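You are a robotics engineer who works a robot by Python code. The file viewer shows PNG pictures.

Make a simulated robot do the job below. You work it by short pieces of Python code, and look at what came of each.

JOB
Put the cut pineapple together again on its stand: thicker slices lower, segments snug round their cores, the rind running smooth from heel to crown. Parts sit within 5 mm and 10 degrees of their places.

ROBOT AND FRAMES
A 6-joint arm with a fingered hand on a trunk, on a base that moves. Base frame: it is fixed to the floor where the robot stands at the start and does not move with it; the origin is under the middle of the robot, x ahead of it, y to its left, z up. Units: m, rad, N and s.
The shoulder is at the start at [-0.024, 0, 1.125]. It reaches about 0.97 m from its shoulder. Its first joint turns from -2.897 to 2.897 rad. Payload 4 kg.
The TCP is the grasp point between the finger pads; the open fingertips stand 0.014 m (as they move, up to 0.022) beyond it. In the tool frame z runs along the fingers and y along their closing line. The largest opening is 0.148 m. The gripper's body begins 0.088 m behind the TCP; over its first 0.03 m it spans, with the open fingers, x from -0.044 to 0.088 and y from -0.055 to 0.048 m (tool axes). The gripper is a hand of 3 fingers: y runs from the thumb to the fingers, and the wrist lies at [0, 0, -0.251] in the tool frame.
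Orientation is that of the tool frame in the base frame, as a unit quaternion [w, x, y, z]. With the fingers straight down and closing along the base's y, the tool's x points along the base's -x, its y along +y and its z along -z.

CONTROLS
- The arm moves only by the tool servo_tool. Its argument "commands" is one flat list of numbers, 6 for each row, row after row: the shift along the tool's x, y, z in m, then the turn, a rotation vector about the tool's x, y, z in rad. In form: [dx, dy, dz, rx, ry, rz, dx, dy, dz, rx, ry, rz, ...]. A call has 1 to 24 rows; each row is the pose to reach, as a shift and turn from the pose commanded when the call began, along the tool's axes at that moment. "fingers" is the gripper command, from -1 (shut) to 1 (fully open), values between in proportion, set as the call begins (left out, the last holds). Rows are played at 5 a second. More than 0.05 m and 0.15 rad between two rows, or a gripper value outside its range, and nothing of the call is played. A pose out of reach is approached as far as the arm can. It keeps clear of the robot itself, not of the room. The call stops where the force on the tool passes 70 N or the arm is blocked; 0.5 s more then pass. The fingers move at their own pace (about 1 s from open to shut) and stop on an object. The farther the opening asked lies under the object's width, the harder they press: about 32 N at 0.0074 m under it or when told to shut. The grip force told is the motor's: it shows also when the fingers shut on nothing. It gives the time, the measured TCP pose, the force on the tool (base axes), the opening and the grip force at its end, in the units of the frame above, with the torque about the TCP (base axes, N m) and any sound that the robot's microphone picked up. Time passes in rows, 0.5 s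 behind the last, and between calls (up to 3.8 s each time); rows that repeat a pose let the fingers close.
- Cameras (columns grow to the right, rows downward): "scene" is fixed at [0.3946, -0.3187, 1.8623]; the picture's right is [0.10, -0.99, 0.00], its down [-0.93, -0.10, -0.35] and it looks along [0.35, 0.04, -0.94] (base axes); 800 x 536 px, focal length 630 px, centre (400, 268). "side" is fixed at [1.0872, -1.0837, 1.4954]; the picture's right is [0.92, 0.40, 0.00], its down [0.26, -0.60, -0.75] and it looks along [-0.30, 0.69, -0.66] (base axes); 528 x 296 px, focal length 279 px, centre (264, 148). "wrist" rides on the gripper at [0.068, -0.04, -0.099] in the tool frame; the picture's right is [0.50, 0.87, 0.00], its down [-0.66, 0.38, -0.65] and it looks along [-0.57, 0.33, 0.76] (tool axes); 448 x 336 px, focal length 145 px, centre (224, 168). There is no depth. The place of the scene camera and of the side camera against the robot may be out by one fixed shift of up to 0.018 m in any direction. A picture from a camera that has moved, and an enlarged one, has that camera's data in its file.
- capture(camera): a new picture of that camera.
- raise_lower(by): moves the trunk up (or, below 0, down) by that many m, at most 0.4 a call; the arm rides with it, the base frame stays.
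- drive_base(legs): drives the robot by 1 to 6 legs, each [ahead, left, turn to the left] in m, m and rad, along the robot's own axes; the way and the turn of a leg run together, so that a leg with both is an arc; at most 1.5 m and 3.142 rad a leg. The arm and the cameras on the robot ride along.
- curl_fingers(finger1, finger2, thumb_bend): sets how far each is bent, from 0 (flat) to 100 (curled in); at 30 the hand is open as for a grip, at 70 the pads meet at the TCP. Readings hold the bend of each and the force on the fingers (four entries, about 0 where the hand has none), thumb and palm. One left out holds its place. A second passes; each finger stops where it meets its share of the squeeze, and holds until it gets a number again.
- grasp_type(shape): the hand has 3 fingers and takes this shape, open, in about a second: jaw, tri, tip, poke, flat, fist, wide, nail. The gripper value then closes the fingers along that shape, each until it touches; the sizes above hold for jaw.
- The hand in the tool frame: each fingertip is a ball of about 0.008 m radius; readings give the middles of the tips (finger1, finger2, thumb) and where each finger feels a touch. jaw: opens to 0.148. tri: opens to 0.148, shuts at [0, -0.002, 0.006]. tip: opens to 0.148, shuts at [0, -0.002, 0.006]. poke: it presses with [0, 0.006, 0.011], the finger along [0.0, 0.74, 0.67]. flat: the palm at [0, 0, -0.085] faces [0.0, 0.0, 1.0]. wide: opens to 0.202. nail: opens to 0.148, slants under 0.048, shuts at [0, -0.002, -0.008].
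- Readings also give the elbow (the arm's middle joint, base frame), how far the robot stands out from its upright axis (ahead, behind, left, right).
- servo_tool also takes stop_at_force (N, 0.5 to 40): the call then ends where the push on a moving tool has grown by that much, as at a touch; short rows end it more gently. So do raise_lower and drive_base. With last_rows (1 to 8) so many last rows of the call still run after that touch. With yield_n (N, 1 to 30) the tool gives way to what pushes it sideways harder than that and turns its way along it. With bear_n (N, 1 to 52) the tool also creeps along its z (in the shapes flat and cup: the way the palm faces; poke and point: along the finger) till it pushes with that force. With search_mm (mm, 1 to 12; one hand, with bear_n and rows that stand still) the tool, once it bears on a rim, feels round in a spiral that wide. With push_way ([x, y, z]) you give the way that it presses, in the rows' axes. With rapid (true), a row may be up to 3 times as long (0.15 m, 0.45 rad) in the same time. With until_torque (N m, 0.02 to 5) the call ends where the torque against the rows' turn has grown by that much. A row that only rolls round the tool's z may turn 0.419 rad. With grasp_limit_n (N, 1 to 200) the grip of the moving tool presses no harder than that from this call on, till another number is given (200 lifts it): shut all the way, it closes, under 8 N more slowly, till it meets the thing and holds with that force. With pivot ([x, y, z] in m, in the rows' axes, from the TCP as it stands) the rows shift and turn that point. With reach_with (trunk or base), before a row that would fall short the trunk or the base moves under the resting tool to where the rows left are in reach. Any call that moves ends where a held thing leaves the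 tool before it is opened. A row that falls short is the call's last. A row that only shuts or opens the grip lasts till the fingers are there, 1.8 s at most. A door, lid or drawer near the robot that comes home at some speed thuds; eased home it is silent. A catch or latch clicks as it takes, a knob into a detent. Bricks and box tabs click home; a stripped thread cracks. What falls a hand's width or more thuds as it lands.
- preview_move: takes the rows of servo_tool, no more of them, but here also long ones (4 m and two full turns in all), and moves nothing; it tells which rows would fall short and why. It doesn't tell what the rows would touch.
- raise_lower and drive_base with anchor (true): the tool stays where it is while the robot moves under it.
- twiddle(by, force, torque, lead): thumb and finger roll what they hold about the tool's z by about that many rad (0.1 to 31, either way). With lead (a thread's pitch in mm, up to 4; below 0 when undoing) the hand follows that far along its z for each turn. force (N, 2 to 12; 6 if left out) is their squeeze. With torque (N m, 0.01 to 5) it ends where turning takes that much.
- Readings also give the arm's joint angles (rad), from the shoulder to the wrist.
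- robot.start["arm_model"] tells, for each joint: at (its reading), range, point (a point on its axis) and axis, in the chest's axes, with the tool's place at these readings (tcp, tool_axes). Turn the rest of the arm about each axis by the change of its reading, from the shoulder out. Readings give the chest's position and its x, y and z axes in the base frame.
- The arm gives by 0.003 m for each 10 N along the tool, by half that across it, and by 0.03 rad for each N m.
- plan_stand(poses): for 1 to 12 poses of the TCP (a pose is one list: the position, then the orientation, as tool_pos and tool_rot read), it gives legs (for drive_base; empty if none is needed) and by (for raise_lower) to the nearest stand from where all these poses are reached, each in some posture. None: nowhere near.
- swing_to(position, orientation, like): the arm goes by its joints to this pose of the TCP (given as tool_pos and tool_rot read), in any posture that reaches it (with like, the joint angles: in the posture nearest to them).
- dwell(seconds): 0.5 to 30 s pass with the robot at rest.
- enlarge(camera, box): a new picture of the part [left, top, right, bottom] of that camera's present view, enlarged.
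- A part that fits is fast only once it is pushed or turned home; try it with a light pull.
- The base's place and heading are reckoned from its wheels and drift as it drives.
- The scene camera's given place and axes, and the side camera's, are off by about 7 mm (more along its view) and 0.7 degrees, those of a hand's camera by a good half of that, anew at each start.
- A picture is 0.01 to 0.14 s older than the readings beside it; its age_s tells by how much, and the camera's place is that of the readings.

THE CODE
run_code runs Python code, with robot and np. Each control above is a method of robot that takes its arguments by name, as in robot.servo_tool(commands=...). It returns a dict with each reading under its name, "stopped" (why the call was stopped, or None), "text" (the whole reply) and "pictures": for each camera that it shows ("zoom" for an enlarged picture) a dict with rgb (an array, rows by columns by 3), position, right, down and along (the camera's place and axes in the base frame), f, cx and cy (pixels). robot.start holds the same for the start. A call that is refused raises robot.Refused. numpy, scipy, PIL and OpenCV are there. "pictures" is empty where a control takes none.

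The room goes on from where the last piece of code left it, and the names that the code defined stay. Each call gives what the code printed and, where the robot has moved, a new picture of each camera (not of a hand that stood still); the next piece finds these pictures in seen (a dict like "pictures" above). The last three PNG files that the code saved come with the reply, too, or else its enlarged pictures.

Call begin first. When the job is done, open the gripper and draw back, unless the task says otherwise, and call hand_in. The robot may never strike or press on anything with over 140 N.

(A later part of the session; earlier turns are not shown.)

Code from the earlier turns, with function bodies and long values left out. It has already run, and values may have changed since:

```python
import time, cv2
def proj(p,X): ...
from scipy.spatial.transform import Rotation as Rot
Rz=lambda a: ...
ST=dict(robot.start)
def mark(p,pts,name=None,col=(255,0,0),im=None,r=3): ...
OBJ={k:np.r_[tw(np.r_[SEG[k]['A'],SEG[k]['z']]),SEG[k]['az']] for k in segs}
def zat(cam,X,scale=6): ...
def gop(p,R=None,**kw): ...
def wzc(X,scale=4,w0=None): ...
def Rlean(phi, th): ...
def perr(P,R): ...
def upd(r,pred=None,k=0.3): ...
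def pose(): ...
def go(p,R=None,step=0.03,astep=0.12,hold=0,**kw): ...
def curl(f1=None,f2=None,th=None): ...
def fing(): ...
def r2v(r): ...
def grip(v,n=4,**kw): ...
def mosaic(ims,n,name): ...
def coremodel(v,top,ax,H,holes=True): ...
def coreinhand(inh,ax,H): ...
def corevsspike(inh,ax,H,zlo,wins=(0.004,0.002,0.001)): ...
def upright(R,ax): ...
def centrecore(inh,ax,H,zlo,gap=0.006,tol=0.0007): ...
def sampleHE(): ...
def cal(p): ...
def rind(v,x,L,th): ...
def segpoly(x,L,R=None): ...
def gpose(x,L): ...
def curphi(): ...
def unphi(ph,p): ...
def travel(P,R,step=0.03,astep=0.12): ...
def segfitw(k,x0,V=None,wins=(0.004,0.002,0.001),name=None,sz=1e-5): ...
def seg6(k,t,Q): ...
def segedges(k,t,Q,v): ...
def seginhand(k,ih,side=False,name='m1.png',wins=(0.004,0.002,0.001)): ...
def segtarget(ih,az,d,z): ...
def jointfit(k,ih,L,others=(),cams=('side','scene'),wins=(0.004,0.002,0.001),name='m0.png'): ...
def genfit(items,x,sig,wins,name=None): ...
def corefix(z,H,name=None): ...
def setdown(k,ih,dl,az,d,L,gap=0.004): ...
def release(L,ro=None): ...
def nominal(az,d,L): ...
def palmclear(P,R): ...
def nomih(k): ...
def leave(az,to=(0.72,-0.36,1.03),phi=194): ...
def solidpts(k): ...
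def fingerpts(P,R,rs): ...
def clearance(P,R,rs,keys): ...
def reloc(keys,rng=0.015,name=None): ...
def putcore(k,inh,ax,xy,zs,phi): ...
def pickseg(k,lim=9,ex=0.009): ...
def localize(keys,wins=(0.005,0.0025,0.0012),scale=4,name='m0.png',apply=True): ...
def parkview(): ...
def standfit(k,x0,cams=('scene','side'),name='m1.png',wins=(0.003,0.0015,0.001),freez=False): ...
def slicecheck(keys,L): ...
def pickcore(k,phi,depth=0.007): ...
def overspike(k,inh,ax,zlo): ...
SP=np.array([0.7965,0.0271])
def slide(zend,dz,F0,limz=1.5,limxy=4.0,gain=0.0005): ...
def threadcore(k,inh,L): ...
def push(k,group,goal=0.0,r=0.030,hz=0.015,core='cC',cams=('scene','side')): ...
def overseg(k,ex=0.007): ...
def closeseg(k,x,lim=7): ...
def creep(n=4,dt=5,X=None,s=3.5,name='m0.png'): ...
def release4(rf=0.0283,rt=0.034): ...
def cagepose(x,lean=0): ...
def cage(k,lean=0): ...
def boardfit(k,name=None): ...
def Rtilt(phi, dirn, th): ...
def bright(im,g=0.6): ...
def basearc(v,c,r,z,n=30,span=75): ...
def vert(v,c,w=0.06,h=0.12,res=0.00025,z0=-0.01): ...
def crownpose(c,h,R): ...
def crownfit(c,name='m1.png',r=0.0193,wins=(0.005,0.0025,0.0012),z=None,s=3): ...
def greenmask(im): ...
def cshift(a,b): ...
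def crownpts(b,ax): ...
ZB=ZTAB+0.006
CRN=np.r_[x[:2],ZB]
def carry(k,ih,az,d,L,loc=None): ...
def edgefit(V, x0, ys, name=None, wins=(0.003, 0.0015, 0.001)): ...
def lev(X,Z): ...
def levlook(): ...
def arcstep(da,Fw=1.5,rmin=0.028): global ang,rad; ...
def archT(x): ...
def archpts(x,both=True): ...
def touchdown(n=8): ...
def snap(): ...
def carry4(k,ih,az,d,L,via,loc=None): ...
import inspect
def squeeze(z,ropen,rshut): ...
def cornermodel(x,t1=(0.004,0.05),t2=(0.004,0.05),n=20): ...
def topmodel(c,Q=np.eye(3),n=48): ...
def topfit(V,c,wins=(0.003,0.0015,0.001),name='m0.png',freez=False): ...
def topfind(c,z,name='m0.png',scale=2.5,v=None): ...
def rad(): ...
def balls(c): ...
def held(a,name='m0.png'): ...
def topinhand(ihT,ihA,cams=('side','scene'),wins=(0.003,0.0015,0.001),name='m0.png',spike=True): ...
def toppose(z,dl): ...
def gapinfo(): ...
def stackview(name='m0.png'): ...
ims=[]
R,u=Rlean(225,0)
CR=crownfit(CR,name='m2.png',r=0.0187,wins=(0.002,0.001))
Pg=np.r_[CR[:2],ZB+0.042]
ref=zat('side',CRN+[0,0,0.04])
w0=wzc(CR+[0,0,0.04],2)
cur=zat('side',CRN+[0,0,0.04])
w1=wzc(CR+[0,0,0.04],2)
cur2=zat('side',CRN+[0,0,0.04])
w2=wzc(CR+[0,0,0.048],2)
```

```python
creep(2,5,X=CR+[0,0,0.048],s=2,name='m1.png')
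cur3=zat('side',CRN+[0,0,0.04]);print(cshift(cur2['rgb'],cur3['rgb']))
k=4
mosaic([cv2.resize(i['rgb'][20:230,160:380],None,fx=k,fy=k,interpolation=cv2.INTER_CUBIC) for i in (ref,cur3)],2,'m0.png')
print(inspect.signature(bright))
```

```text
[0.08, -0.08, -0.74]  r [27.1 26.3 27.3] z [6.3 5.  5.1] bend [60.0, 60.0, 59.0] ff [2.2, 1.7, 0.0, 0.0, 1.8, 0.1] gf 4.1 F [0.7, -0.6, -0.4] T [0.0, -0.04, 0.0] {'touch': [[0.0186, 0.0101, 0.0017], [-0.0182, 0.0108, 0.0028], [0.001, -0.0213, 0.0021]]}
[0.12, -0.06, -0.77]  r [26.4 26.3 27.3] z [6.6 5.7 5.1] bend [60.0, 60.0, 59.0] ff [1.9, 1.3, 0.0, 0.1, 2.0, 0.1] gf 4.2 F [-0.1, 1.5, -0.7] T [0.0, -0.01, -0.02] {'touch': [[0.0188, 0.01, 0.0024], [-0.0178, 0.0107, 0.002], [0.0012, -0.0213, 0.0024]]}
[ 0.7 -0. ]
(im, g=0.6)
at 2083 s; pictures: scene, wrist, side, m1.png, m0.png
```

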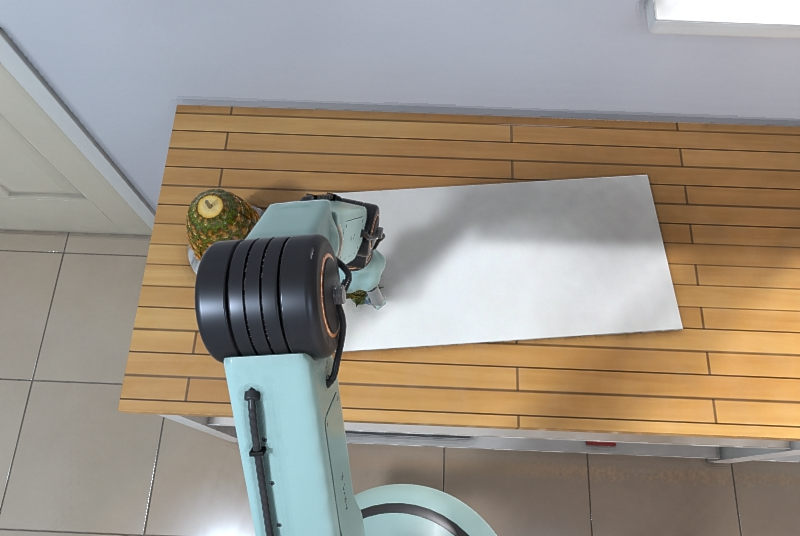

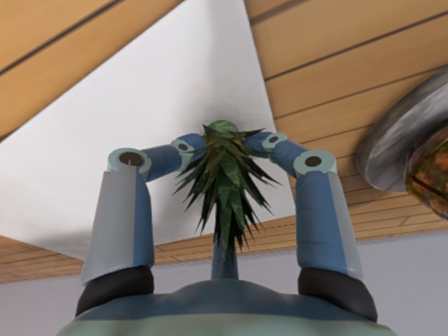

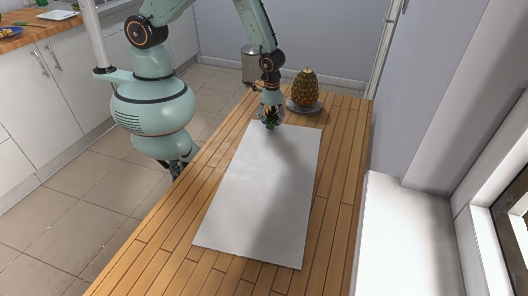

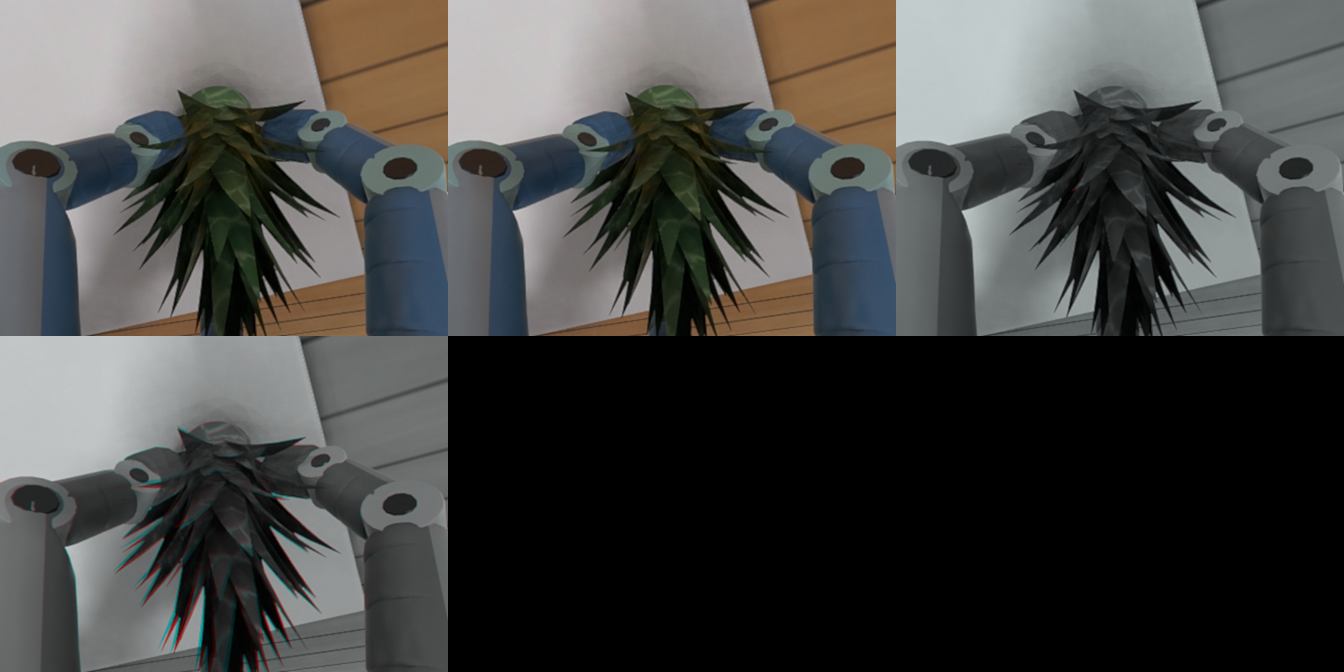

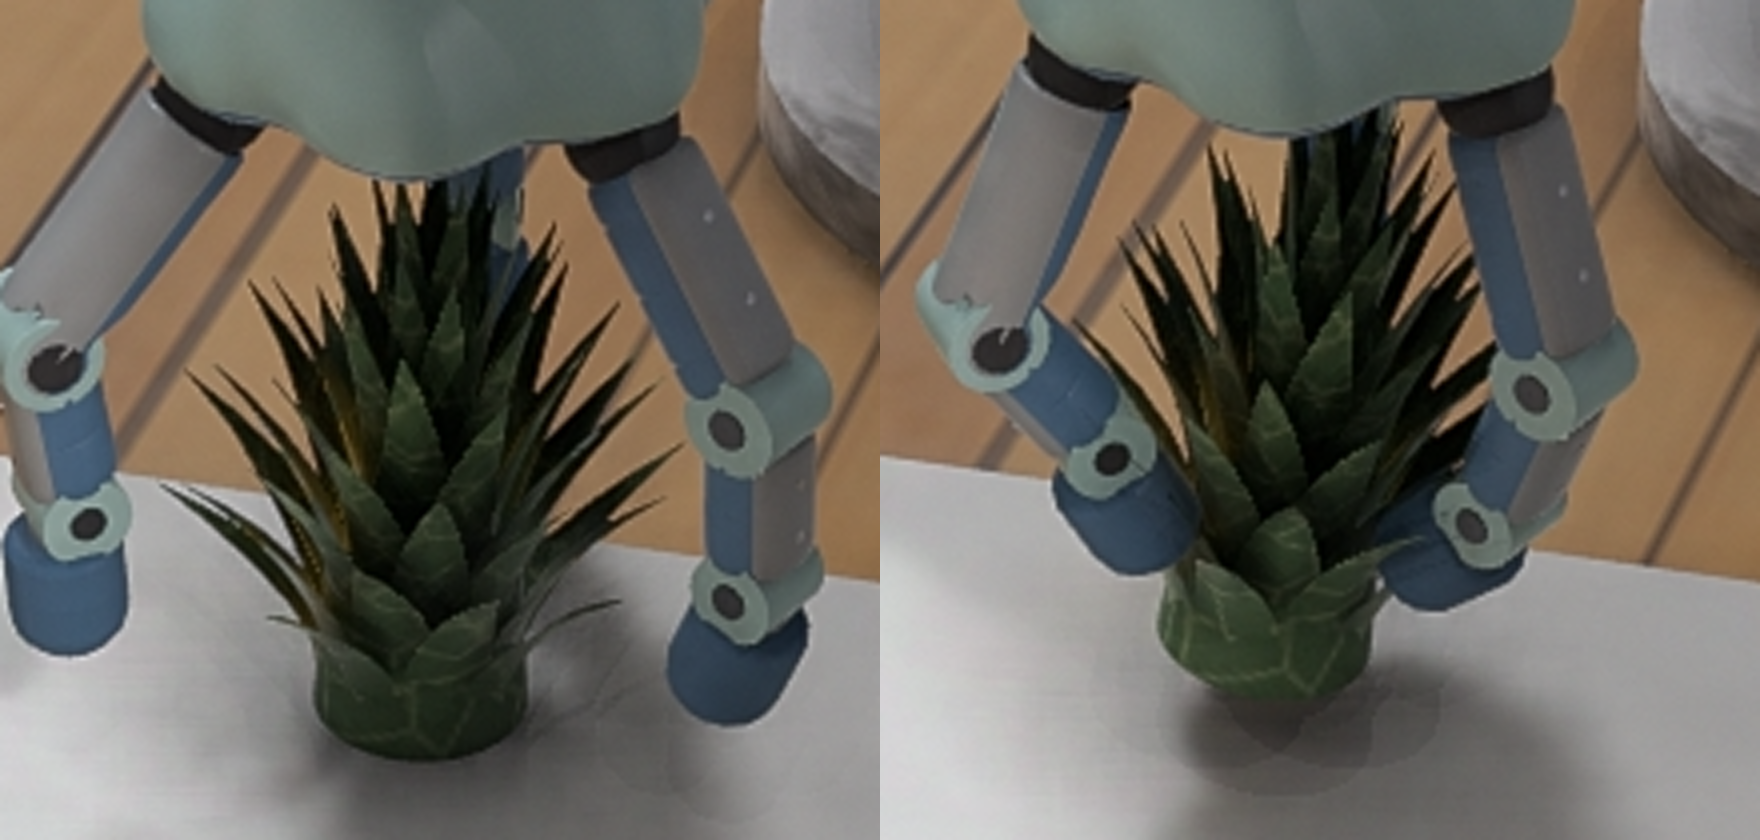

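```python
go(Pg+[0,0,0.0005],R,step=0.0015,hold=5);fing();print(ST.get('mean force'))
grip(r2v(0.030),6);grip(r2v(0.040),4)
CR=crownfit(CR,name='m2.png',r=0.0187,wins=(0.004,0.002,0.001));Pg=np.r_[CR[:2],ZB+0.040];gop(Pg,R,step=0.002)
ref=zat('side',CRN+[0,0,0.04]);w0=wzc(CR+[0,0,0.04],2)
grip(r2v(0.031),6,grasp_limit_n=3)
grip(r2v(0.016),10,grasp_limit_n=3);print(ST.get('mean force'))
cur=zat('side',CRN+[0,0,0.04]);w1=wzc(CR+[0,0,0.04],2)
go(Pg+[0,0,0.008],R,step=0.002,hold=6);fing();print(ST.get('mean force'))
cur2=zat('side',CRN+[0,0,0.04]);w2=wzc(CR+[0,0,0.048],2)
mosaic([cv2.resize(i['rgb'][20:230,160:380],None,fx=2.5,fy=2.5,interpolation=cv2.INTER_CUBIC) for i in (ref,cur,cur2)]+[w0['rgb'],w1['rgb'],w2['rgb']],3,'m0.png')
```

```text
r [26.4 26.3 27.3] z [6.6 5.7 5.1] bend [60.0, 60.0, 59.0] ff [1.8, 1.4, 0.0, 0.1, 1.8, 0.1] gf 4.5 F [0.0, 0.7, -0.3] T [0.03, 0.01, 0.0] {'touch': [[0.0185, 0.0103, 0.0023], [-0.0175, 0.0115, 0.0023], [0.0012, -0.0209, 0.0019]]}
[-0.12, 0.2, -0.73]
  r [28.6 28.  28.2] z [6.  6.4 5. ] bend [59.0, 59.0, 58.0] ff [0.2, 0.3, 0.0, 0.1, 0.2, 0.0] gf 0.0 F [-1.7, -0.7, -1.1] T [-0.05, -0.01, -0.02] {}
  r [40.5 39.1 40. ] z [5.3 5.8 5.9] bend [53.0, 53.0, 53.0] ff [0.1, 0.1, 0.0, 0.0, 0.0, 0.0] gf 0.0 F [0.5, -0.2, -0.2] T [-0.04, -0.02, 0.0] {}
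crown [ 0.7319 -0.2147] [0.3 0.1] n [28] med 1.40 inl 0.54
  r [30.  29.  29.9] z [6.8 4.9 5.5] bend [59.0, 59.0, 58.0] ff [0.6, 0.0, 0.0, 0.0, 0.5, 0.0] gf 0.7 F [0.3, -0.2, -0.6] T [0.0, -0.01, -0.04] {'touch': [[0.0219, 0.0108, 0.002], None, [0.0007, -0.0319, -0.0166]]}
  r [27.3 25.  29.7] z [5.5 4.4 5.2] bend [60.0, 61.0, 58.0] ff [2.0, 1.1, 0.0, 0.0, 1.9, 0.0] gf 2.8 F [0.9, 0.1, -0.9] T [0.01, -0.01, -0.01] {'touch': [[0.0207, 0.0106, 0.0019], [-0.0164, 0.011, 0.0004], [0.0009, -0.0222, 0.0021]]}
[0.03, 0.0, 0.05]
  r [26.9 27.  29.7] z [6.  5.2 5.2] bend [60.0, 60.0, 58.0] ff [2.5, 0.8, 0.0, 0.0, 2.4, 0.1] gf 2.6 F [-0.4, -0.8, -0.5] T [-0.01, -0.02, -0.02] {'touch': [[0.0193, 0.0099, 0.0023], [-0.0165, 0.0114, 0.0023], [0.0004, -0.0231, 0.0022]]}
[0.11, -0.08, -0.92]
at 2095 s; pictures: scene, wrist, side, m2.png, m0.png
```

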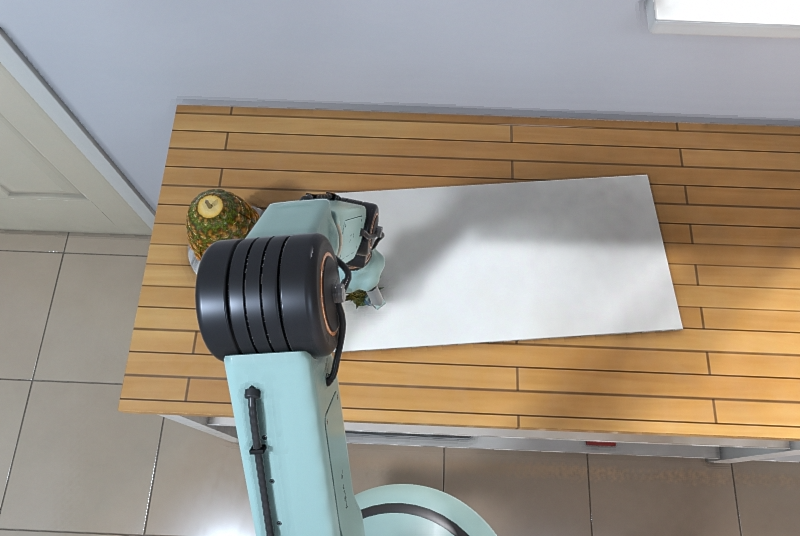

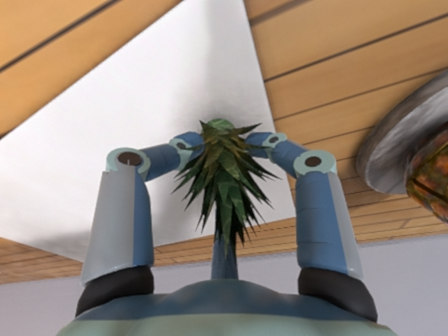

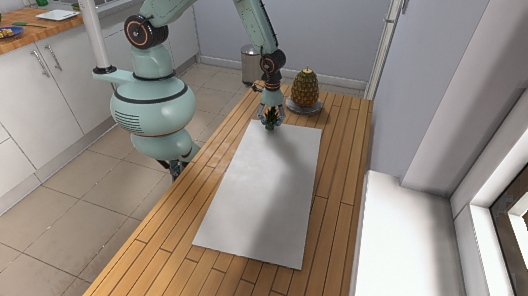

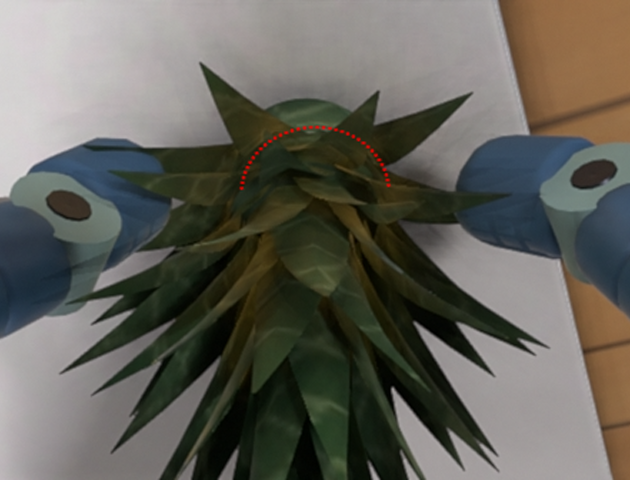

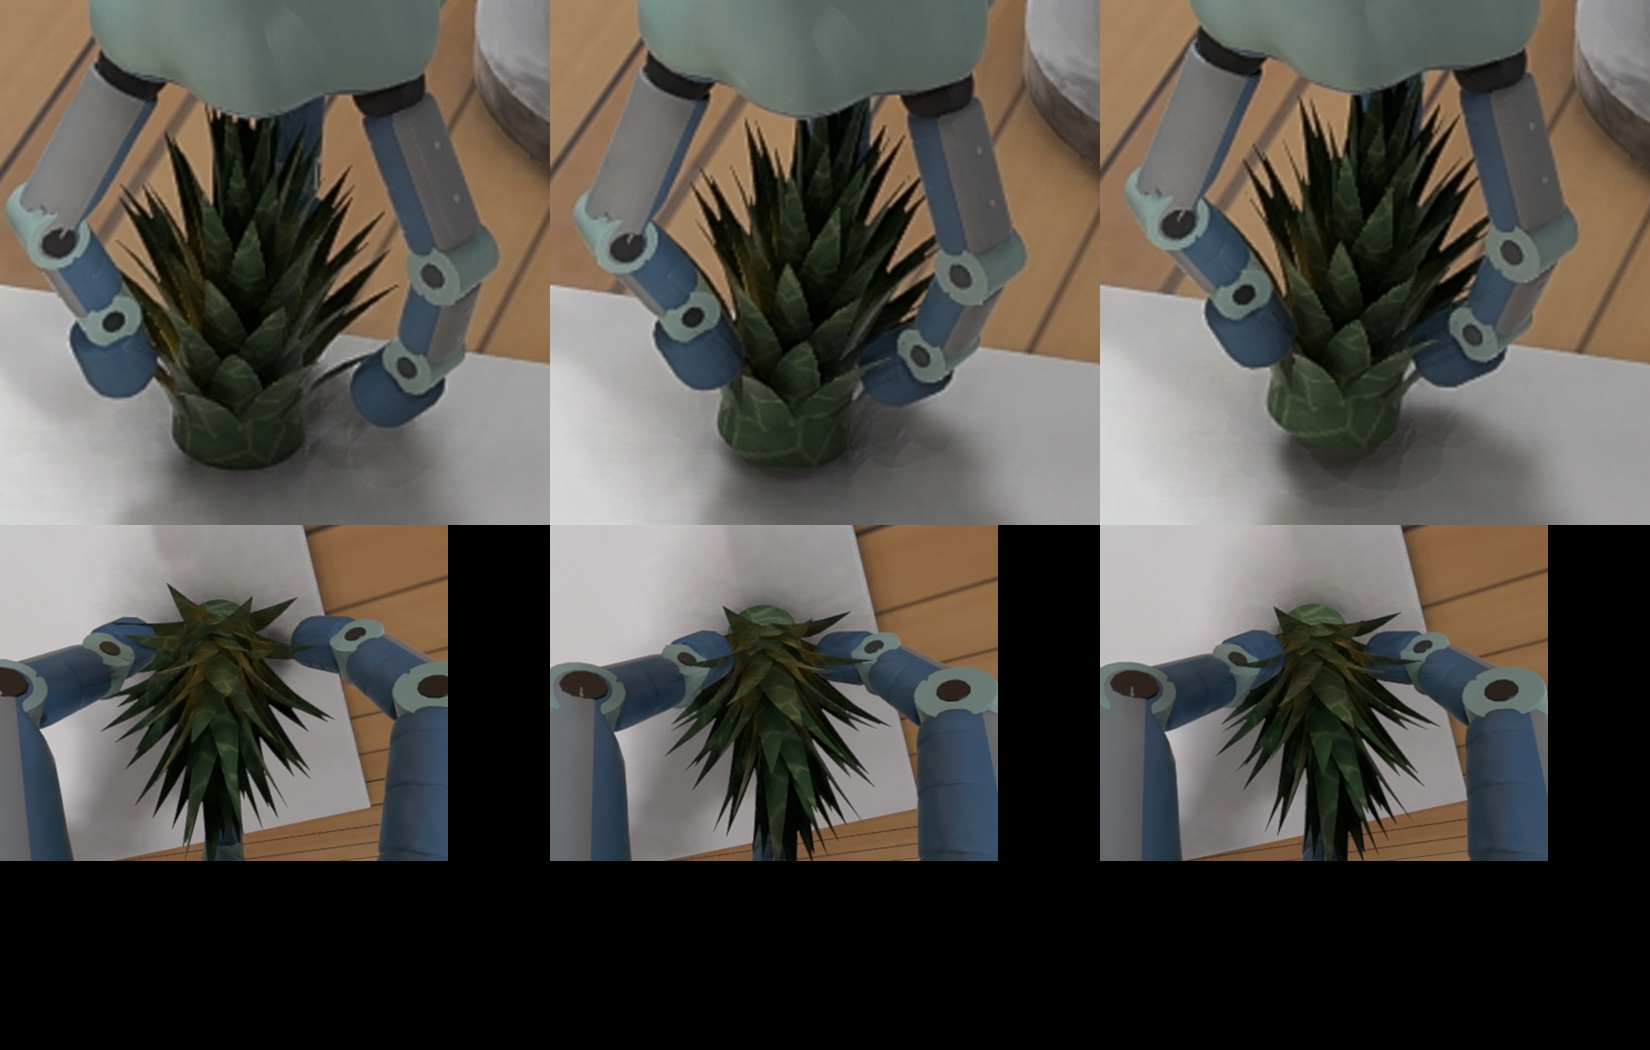

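```python
go(Pg+[0,0,0.0],R,step=0.0015,hold=5);fing();print(ST.get('mean force'))
grip(r2v(0.032),6);grip(r2v(0.05),6)
def crownfit2(c,name='m1.png',r=0.0187):
    vw=wzc(c+[0,0,0.02],3);vs=zat('side',c+[0,0,0.03]);best=None
    fw=lambda x:basearc(vw,x,r,ZB+0.0004,36,60);fs=lambda x:basearc(vs,x,r,ZB+0.0004,36,88)
    def score(v,fn,x):
        P_,T_=fn(x);g=v['rgb'].astype(np.float32).sum(2);cc=np.r_[x[:2],P_[0,2]];n=(P_-cc)/r
        sm=lambda X:cv2.remap(g,(proj(v,X)[:,0]-.5).astype(np.float32)[None],(proj(v,X)[:,1]-.5).astype(np.float32)[None],cv2.INTER_LINEAR)[0]
        return np.mean(np.clip(sm(P_+0.0015*n)-sm(P_-0.0015*n),0,150))
    G=[(score(vw,fw,c[:2]+[a,b])+score(vs,fs,c[:2]+[a,b]),a,b) for a in np.arange(-0.012,0.0121,0.001) for b in np.arange(-0.012,0.0121,0.001)]
    s,a,b=max(G);x0=c[:2]+[a,b]
    x,info=genfit([(vw,fw,False),(vs,lambda x:fs(x[:2]+x[2:4]),False)],np.r_[x0,0,0],[0.003,0.003,0.001,0.001],(0.002,0.001),name)
    print('crown',x,np.round((x[:2]-c[:2])*1000,1),info);return np.r_[x[:2],ZB]
CR=crownfit2(CR)
```

```text
r [26.7 27.  29.7] z [6.7 5.2 5.2] bend [60.0, 60.0, 58.0] ff [2.2, 0.8, 0.0, 0.0, 2.2, 0.0] gf 2.6 F [0.3, -0.4, -0.2] T [-0.04, 0.02, -0.01] {'touch': [[0.0188, 0.0097, 0.0026], [-0.0169, 0.0107, 0.0025], [0.0017, -0.0232, 0.0015]]}
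[-0.5, -0.24, 0.04]
  r [30.  30.4 31.8] z [4.7 5.1 5.7] bend [58.0, 59.0, 57.0] ff [0.0, 0.1, 0.1, 0.0, 0.1, 0.1] gf 0.0 F [0.3, -0.6, -0.3] T [-0.03, 0.0, -0.01] {}
  r [49.  49.5 50.4] z [5.8 6.8 6.2] bend [47.0, 48.0, 47.0] ff [0.0, 0.0, 0.0, 0.0, 0.1, 0.0] gf 0.2 F [-0.2, -0.1, -0.5] T [0.0, 0.03, -0.01] {}
crown [ 0.724  -0.2187  0.001   0.0001] [-7.8 -4. ] n [29, 36] med 0.07 inl 1.00
at 2101 s; pictures: scene, wrist, side, m1.png
```

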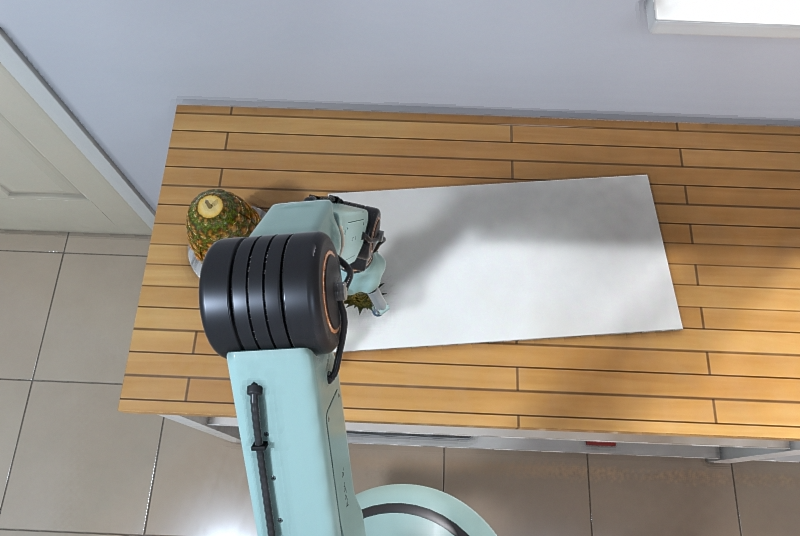

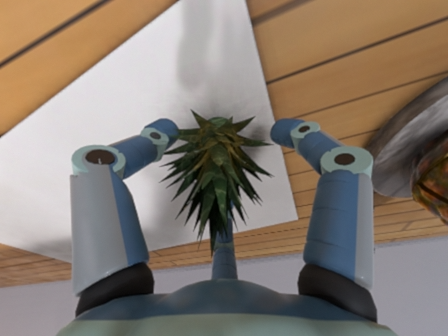

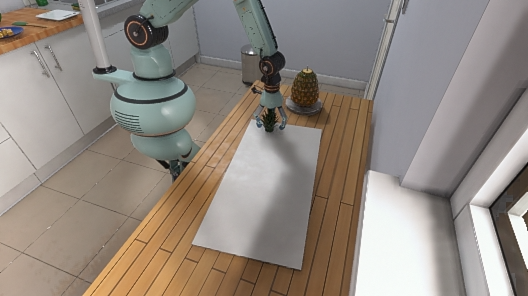

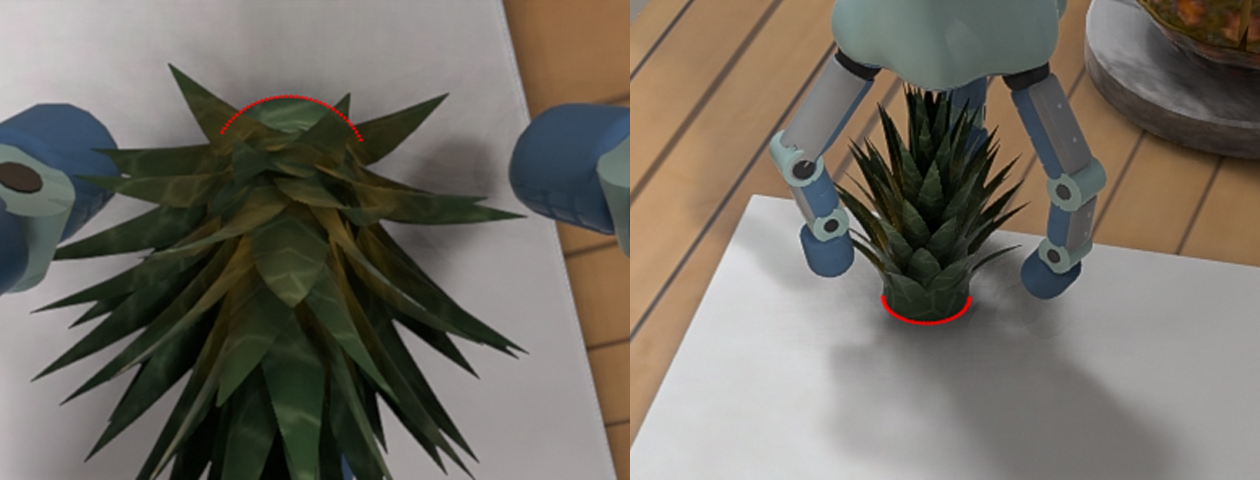

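```python
Pg=np.r_[CR[:2],ZB+0.040];gop(Pg,R,step=0.002)
CR=crownfit2(CR,name=None);Pg=np.r_[CR[:2],ZB+0.040];gop(Pg,R,step=0.002);print(perr(Pg,R))
pref,Rref=pose();ihB=Rref.T@(CR-pref);print(ihB)
BOX=[112,84,336,252]
def wcrown():return robot.enlarge(camera='wrist',box=[112,100,336,268])['pictures']['zoom']['rgb']
wref=wcrown();sref=zat('side',CR+[0,0,0.04])
def flow(a,b):
    A=cv2.cvtColor(bright(a),cv2.COLOR_RGB2GRAY);B=cv2.cvtColor(bright(b),cv2.COLOR_RGB2GRAY)
    out=[]
    for (x0,y0,x1,y1) in [(200,40,250,110),(195,130,255,200),(195,220,255,290)]:
        m=cv2.matchTemplate(B[max(0,y0-30):y1+30,x0-30:x1+30],A[y0:y1,x0:x1],cv2.TM_CCOEFF_NORMED);_,mx,_,loc=cv2.minMaxLoc(m)
        out.append((loc[0]-30,loc[1]-min(30,y0),round(mx,2)))
    return out
grip(r2v(0.036),6,grasp_limit_n=4);print(flow(wref,wcrown()))
for b in (56,57,58,59):
    r=curl(b,b,b);w=wcrown();fl=flow(wref,w);print(b,fl)
    if abs(fl[2][0])>3 or abs(fl[2][1])>3 or max(r['finger forces'])>0.5:break
g=[cv2.cvtColor(bright(i),cv2.COLOR_RGB2GRAY) for i in (wref,w)]
mosaic([bright(wref),bright(w),np.dstack([g[0],g[1],g[1]])],3,'m0.png')
```

```text
crown [ 0.7241 -0.2187  0.0009  0.0001] [ 0.1 -0.1] n [30, 36] med 0.07 inl 0.98
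(array([ 0.2, -0.3,  0. ]), array([ 0.17, -0.19,  0.14]))
[ 0.0004 -0.0001  0.04  ]
  r [35.1 36.2 35.3] z [6.  6.4 6.3] bend [55.0, 55.0, 55.0] ff [0.1, 0.1, 0.1, 0.0, 0.0, 0.0] gf 0.0 F [-0.2, 0.6, -0.3] T [0.0, -0.01, 0.03] {}
[(0, 0, 1.0), (0, 0, 0.99), (0, 0, 0.99)]
  r [33.9 34.4 34.4] z [5.9 6.4 6.3] bend [56.0, 56.0, 56.0] ff [0.0, 0.0, 0.0, 0.1, 0.0, 0.0] gf 0.1 F [0.0, -0.2, -0.3] T [0.0, 0.01, -0.03] {}
56 [(0, 0, 1.0), (0, 0, 0.99), (0, 0, 0.99)]
  r [33.9 34.4 34.4] z [5.9 6.4 6.3] bend [56.0, 56.0, 56.0] ff [0.0, 0.0, 0.1, 0.1, 0.0, 0.0] gf 0.0 F [-0.1, -1.1, -0.1] T [0.0, -0.04, -0.03] {}
57 [(0, 0, 1.0), (0, 0, 0.99), (0, 0, 0.99)]
  r [32.1 32.2 31.7] z [5.9 5.  5.6] bend [57.0, 57.0, 57.0] ff [0.1, 0.0, 0.0, 0.0, 0.2, 0.1] gf 0.0 F [-0.5, 0.0, 0.0] T [-0.01, -0.04, -0.02] {}
58 [(0, 0, 0.99), (1, 1, 0.98), (2, 0, 0.96)]
  r [28.2 28.8 28.6] z [6.1 6.2 6.1] bend [59.0, 59.0, 60.0] ff [1.4, 1.0, 0.1, 0.1, 0.6, 0.0] gf 1.4 F [0.4, -0.1, -0.1] T [-0.02, 0.02, 0.0] {'touch': [[0.02, 0.0111, 0.0033], [-0.02, 0.0117, 0.0032], [0.0012, -0.0302, -0.0176]]}
59 [(0, 2, 0.89), (7, 8, 0.74), (9, 6, 0.78)]
at 2109 s; pictures: scene, wrist, side, m0.png
```

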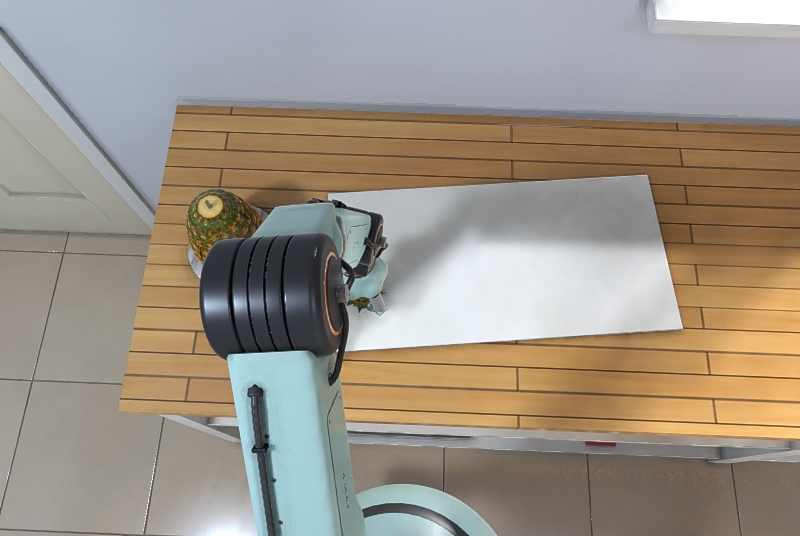

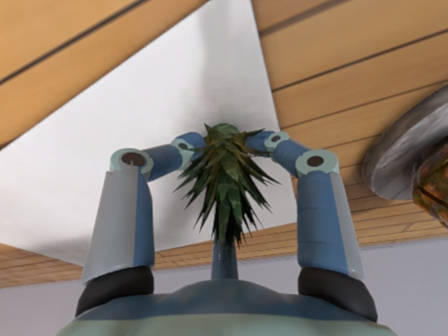

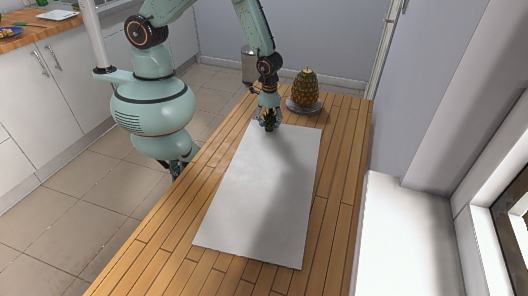

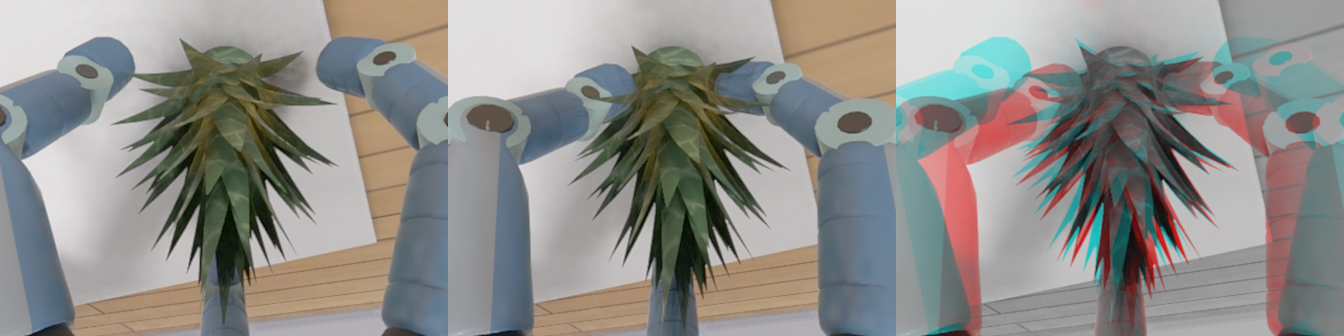

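```python
r=curl(61,61,61);w1=wcrown();print(flow(w,w1))
go(Pg+[0,0,0.008],R,step=0.002,hold=6);fing();print(ST.get('mean force'));w2=wcrown();print(flow(w1,w2))
for i in range(3):
    r=upd(robot.dwell(seconds=5),k=0);fing();w3=wcrown();print(flow(w2,w3))
cur=zat('side',CR+[0,0,0.04])
g=[cv2.cvtColor(bright(i),cv2.COLOR_RGB2GRAY) for i in (wref,w3)]
mosaic([cv2.resize(i['rgb'][20:230,160:380],None,fx=2.5,fy=2.5,interpolation=cv2.INTER_CUBIC) for i in (sref,cur)]+[np.dstack([g[0],g[1],g[1]])],3,'m0.png')
```

```text
r [28.6 29.2 24.5] z [7.  6.7 7. ] bend [58.0, 59.0, 61.0] ff [1.0, 1.0, 0.0, 0.0, 0.5, 0.0] gf 1.0 F [0.9, -0.3, -0.3] T [-0.01, 0.02, 0.0] {'touch': [[0.02, 0.0124, 0.0027], [-0.0199, 0.0128, 0.0029], [0.0013, -0.028, -0.0177]]}
[(2, 1, 0.96), (7, 3, 0.85), (9, -1, 0.82)]
  r [28.6 29.1 24.5] z [7.  7.2 7. ] bend [58.0, 59.0, 61.0] ff [1.1, 1.1, 0.0, 0.0, 0.5, 0.0] gf 1.7 F [0.7, -0.5, -0.9] T [0.01, 0.01, 0.0] {'touch': [[0.0201, 0.0119, 0.0035], [-0.0189, 0.0124, 0.0034], None]}
[0.11, -0.34, -0.88]
[(0, 0, 0.99), (0, 0, 0.96), (0, 1, 0.98)]
  r [28.6 29.1 24.5] z [7.  7.2 7. ] bend [58.0, 59.0, 61.0] ff [1.1, 1.1, 0.0, 0.1, 0.6, 0.1] gf 2.0 F [-0.6, -0.2, -1.0] T [0.0, 0.02, 0.03] {'touch': [[0.0196, 0.0121, 0.0029], [-0.0195, 0.0131, 0.0026], None]}
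[(0, 0, 1.0), (0, 0, 1.0), (0, 0, 1.0)]
  r [28.6 29.1 24.5] z [7.  7.2 7. ] bend [58.0, 59.0, 61.0] ff [1.1, 1.1, 0.0, 0.0, 0.6, 0.1] gf 1.7 F [1.4, -0.4, -1.5] T [-0.01, -0.02, -0.01] {'touch': [[0.0197, 0.0113, 0.0031], [-0.019, 0.0131, 0.0031], None]}
[(0, 0, 1.0), (0, 0, 1.0), (0, 0, 1.0)]
  r [28.6 29.1 24.5] z [7.  7.2 7. ] bend [58.0, 59.0, 61.0] ff [1.2, 1.1, 0.0, 0.0, 0.6, 0.0] gf 1.5 F [0.1, -0.3, -0.2] T [0.0, -0.03, 0.01] {'touch': [[0.0201, 0.0121, 0.0029], [-0.0192, 0.0126, 0.0034], None]}
[(0, 0, 1.0), (0, 0, 1.0), (0, 0, 1.0)]
at 2127 s; pictures: scene, wrist, side, m0.png
```

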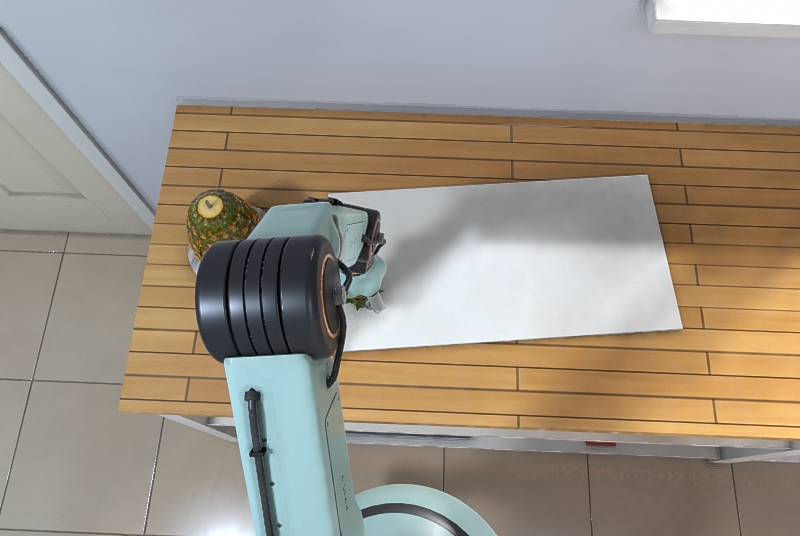

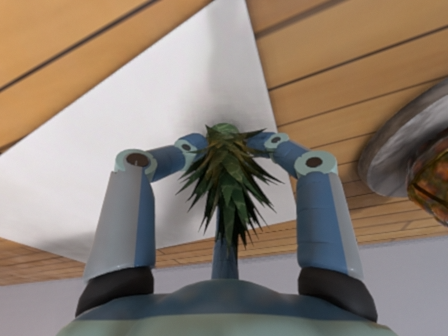

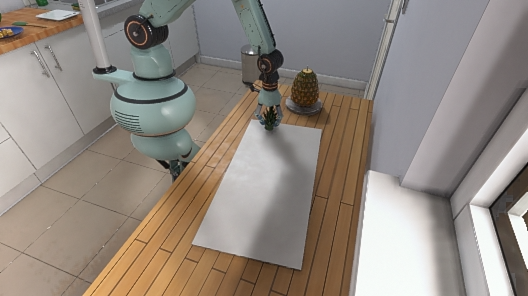

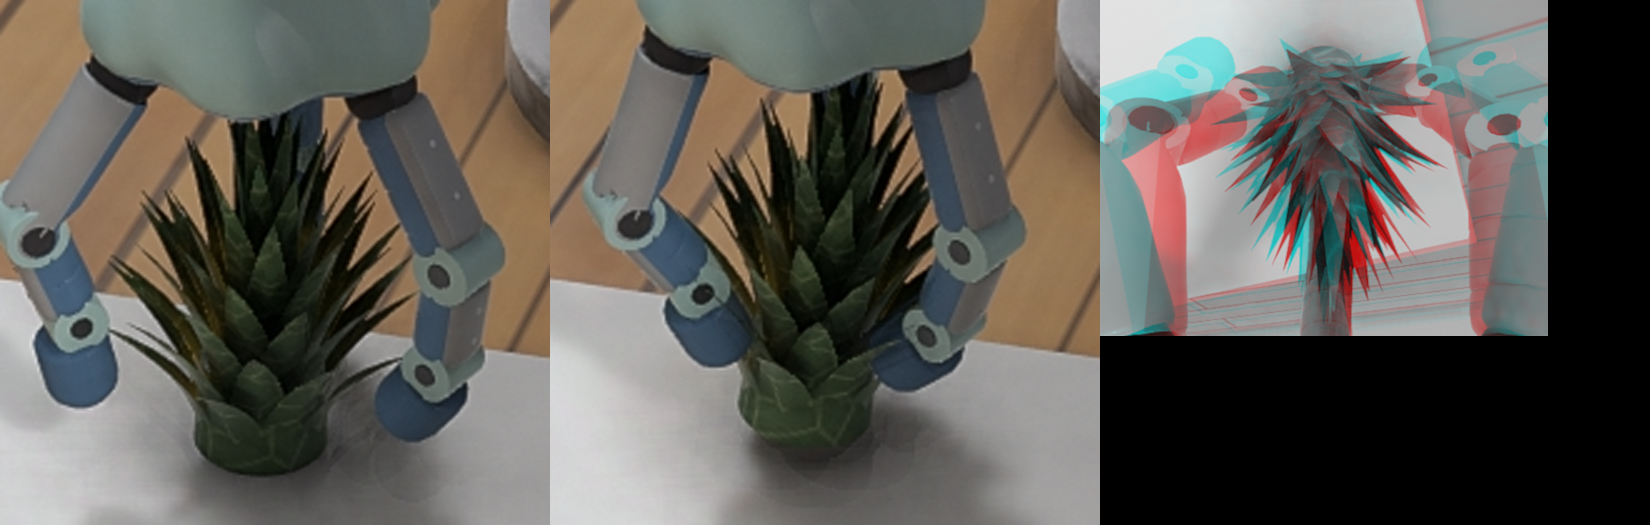

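```python
p,Rm=pose()
A=np.array([np.radians(5.8),np.radians(1.9),1.0]);A/=np.linalg.norm(A);cA_=Rm.T@A
cB_=ihB+Rm.T@np.array([-0.0015,-0.0005,0.001])
def crownhand(B,phi):
    R0=Rlean(phi,0)[0];Rn=Rot.align_vectors([[0,0,1]],[R0@cA_])[0].as_matrix()@R0
    return np.array(B)-Rn@cB_,Rn
B0=np.r_[CR[:2]+[0.03,-0.05],ZB+0.02]
VS=[]
go(p+[0,0,0.01],Rm,step=0.003)
for ph in (225,165,105):
    Pn,Rn=crownhand(B0,ph);travel(Pn,Rn,step=0.008,astep=0.07);gop(Pn,Rn,step=0.003);fing()
    VS.append((pose(),zat('side',B0+[0,0,0.045])));print(flow(w3,wcrown()))
VW=(pose(),wzc(B0+[0,0,0.02],3))
def showcrown(name='m0.png'):
    ims=[]
    for (p,Rm),v in VS:
        k=3.3;im=cv2.resize(bright(v['rgb']),None,fx=k,fy=k,interpolation=cv2.INTER_CUBIC)
        for q in proj(v,crownpts(p+Rm@cB_,Rm@cA_))*k:cv2.circle(im,(int(q[0]*8),int(q[1]*8)),12,(255,0,0),-1,cv2.LINE_AA,3)
        ims.append(im[int(40*k):int(240*k),int(174*k):int(354*k)])
    mosaic(ims,3,name)
showcrown()
p,Rm=VW[0];mosaic([mark(VW[1],crownpts(p+Rm@cB_,Rm@cA_),r=0.6)],1,'m1.png')
```

```text
r [28.6 29.1 24.5] z [7.  7.2 7. ] bend [58.0, 59.0, 61.0] ff [1.1, 1.0, 0.0, 0.0, 0.6, 0.0] gf 1.3 F [0.1, 0.0, -0.9] T [-0.04, 0.01, -0.04] {'touch': [[0.02, 0.0122, 0.003], [-0.0189, 0.0131, 0.0026], None]}
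[(0, 0, 0.97), (0, 0, 0.94), (0, 0, 0.96)]
  r [28.6 29.1 24.5] z [7.  7.2 7. ] bend [58.0, 59.0, 61.0] ff [1.0, 1.0, 0.0, 0.1, 0.6, 0.0] gf 1.0 F [0.0, 0.0, -0.4] T [0.01, -0.01, -0.02] {'touch': [[0.0198, 0.0118, 0.003], [-0.019, 0.0127, 0.0027], [0.0012, -0.0284, -0.017]]}
[(0, 0, 0.94), (0, 0, 0.74), (0, 0, 0.97)]
  r [28.6 29.1 24.5] z [7.  7.2 7. ] bend [58.0, 59.0, 61.0] ff [0.9, 1.1, 0.0, 0.1, 0.6, 0.0] gf 2.1 F [0.9, 1.4, -0.6] T [0.01, 0.01, 0.0] {'touch': [[0.0201, 0.012, 0.0037], [-0.0197, 0.0132, 0.0027], [0.0004, -0.0281, -0.017]]}
[(0, 0, 0.94), (0, 0, 0.69), (0, -1, 0.91)]
at 2139 s; pictures: scene, wrist, side, m0.png, m1.png
```

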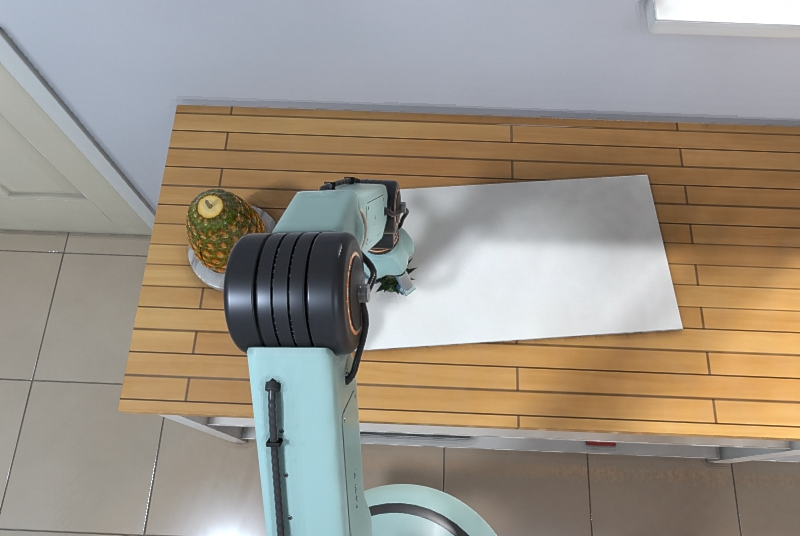

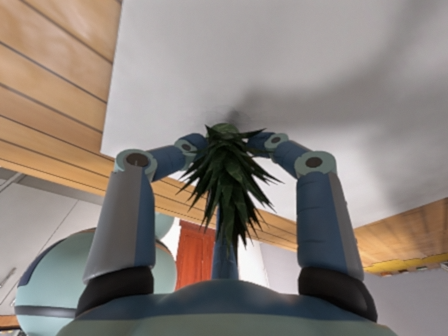

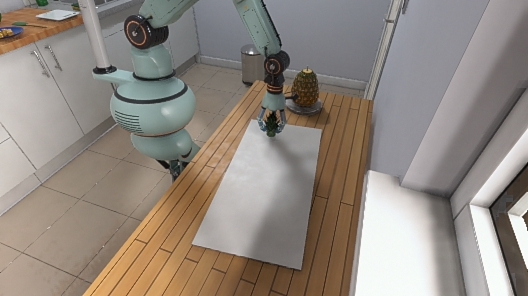

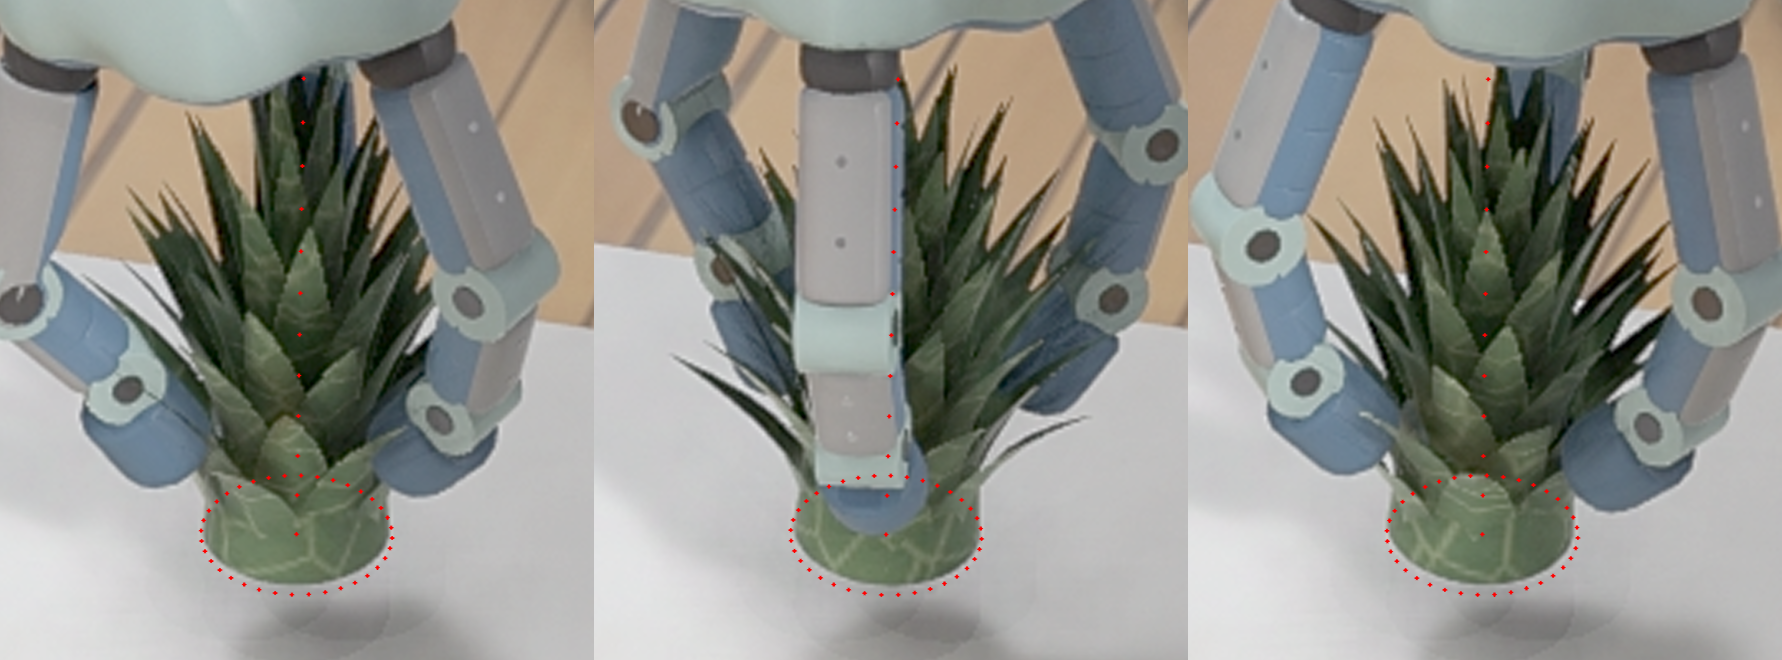

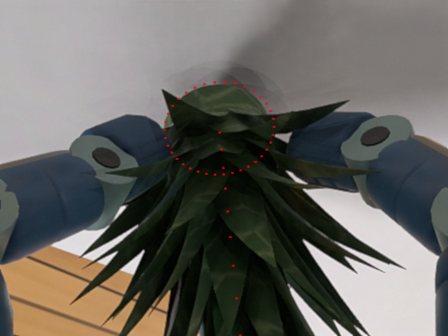

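```python
def arc3(v,b,A,r=0.0187,span=88,n=36):
    d=v['position']-b;e1=d-(d@A)*A;e1/=np.linalg.norm(e1);e2=np.cross(A,e1);a=np.radians(np.linspace(-span,span,n))[:,None]
    return b+0.0004*A+r*(np.cos(a)*e1+np.sin(a)*e2),-np.sin(a)*e1+np.cos(a)*e2
items=[(v,(lambda x,p=p,Rm=Rm,v=v:arc3(v,p+Rm@(cB_+x[:3])+x[3:6],Rm@cA_)),False) for (p,Rm),v in VS]
items.append((VW[1],lambda x:arc3(VW[1],VW[0][0]+VW[0][1]@(cB_+x[:3]),VW[0][1]@cA_,span=45),False))
x,info=genfit(items,[0,0,-0.002,0,0,0],[0.002,0.002,0.003,0.001,0.001,0.0005],(0.002,0.001,0.0007),'m1.png');print(x*1000,info)
cB_=cB_+x[:3];print(cB_,cA_)
Pn,Rn=crownhand(B0,225);travel(Pn,Rn,step=0.008,astep=0.08)
Pn,Rn=crownhand([0.77,-0.20,0.985],225);travel(Pn,Rn,step=0.012)
Pn,Rn=crownhand(np.r_[SP,0.985]-0.035*Rz(165)[:,0],225);travel(Pn,Rn,step=0.01);gop(Pn,Rn,step=0.003);fing();print(flow(w3,wcrown()))
c=OBJ['top'][:3];xw=topfit([wzc(c,3)],c,name='m0.png');print('world-hand',(c-xw)*1000)
```

```text
[-0.1395 -0.3487 -0.1409 -0.1452  1.2458  0.3833] n [36, 36, 36, 34] med 0.27 inl 0.98
[ 0.0009 -0.0019  0.0389] [-0.0464  0.0921 -0.9947]
  r [28.6 28.7 24.5] z [7.  6.6 7. ] bend [59.0, 59.0, 61.0] ff [0.8, 0.9, 0.1, 0.0, 0.6, 0.0] gf 1.2 F [0.4, 0.1, -1.0] T [-0.02, 0.01, 0.02] {'touch': [[0.02, 0.0115, 0.0032], [-0.0187, 0.0132, 0.0031], [0.001, -0.0189, 0.0031]]}
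[(0, 0, 0.9), (0, 0, 0.92), (0, 1, 0.98)]
top [0.7974 0.0261 0.9379] n [61] med 0.40 inl 0.92
world-hand [-0.4545  1.0075 -0.    ]
at 2155 s; pictures: scene, wrist, side, m1.png, m0.png
```

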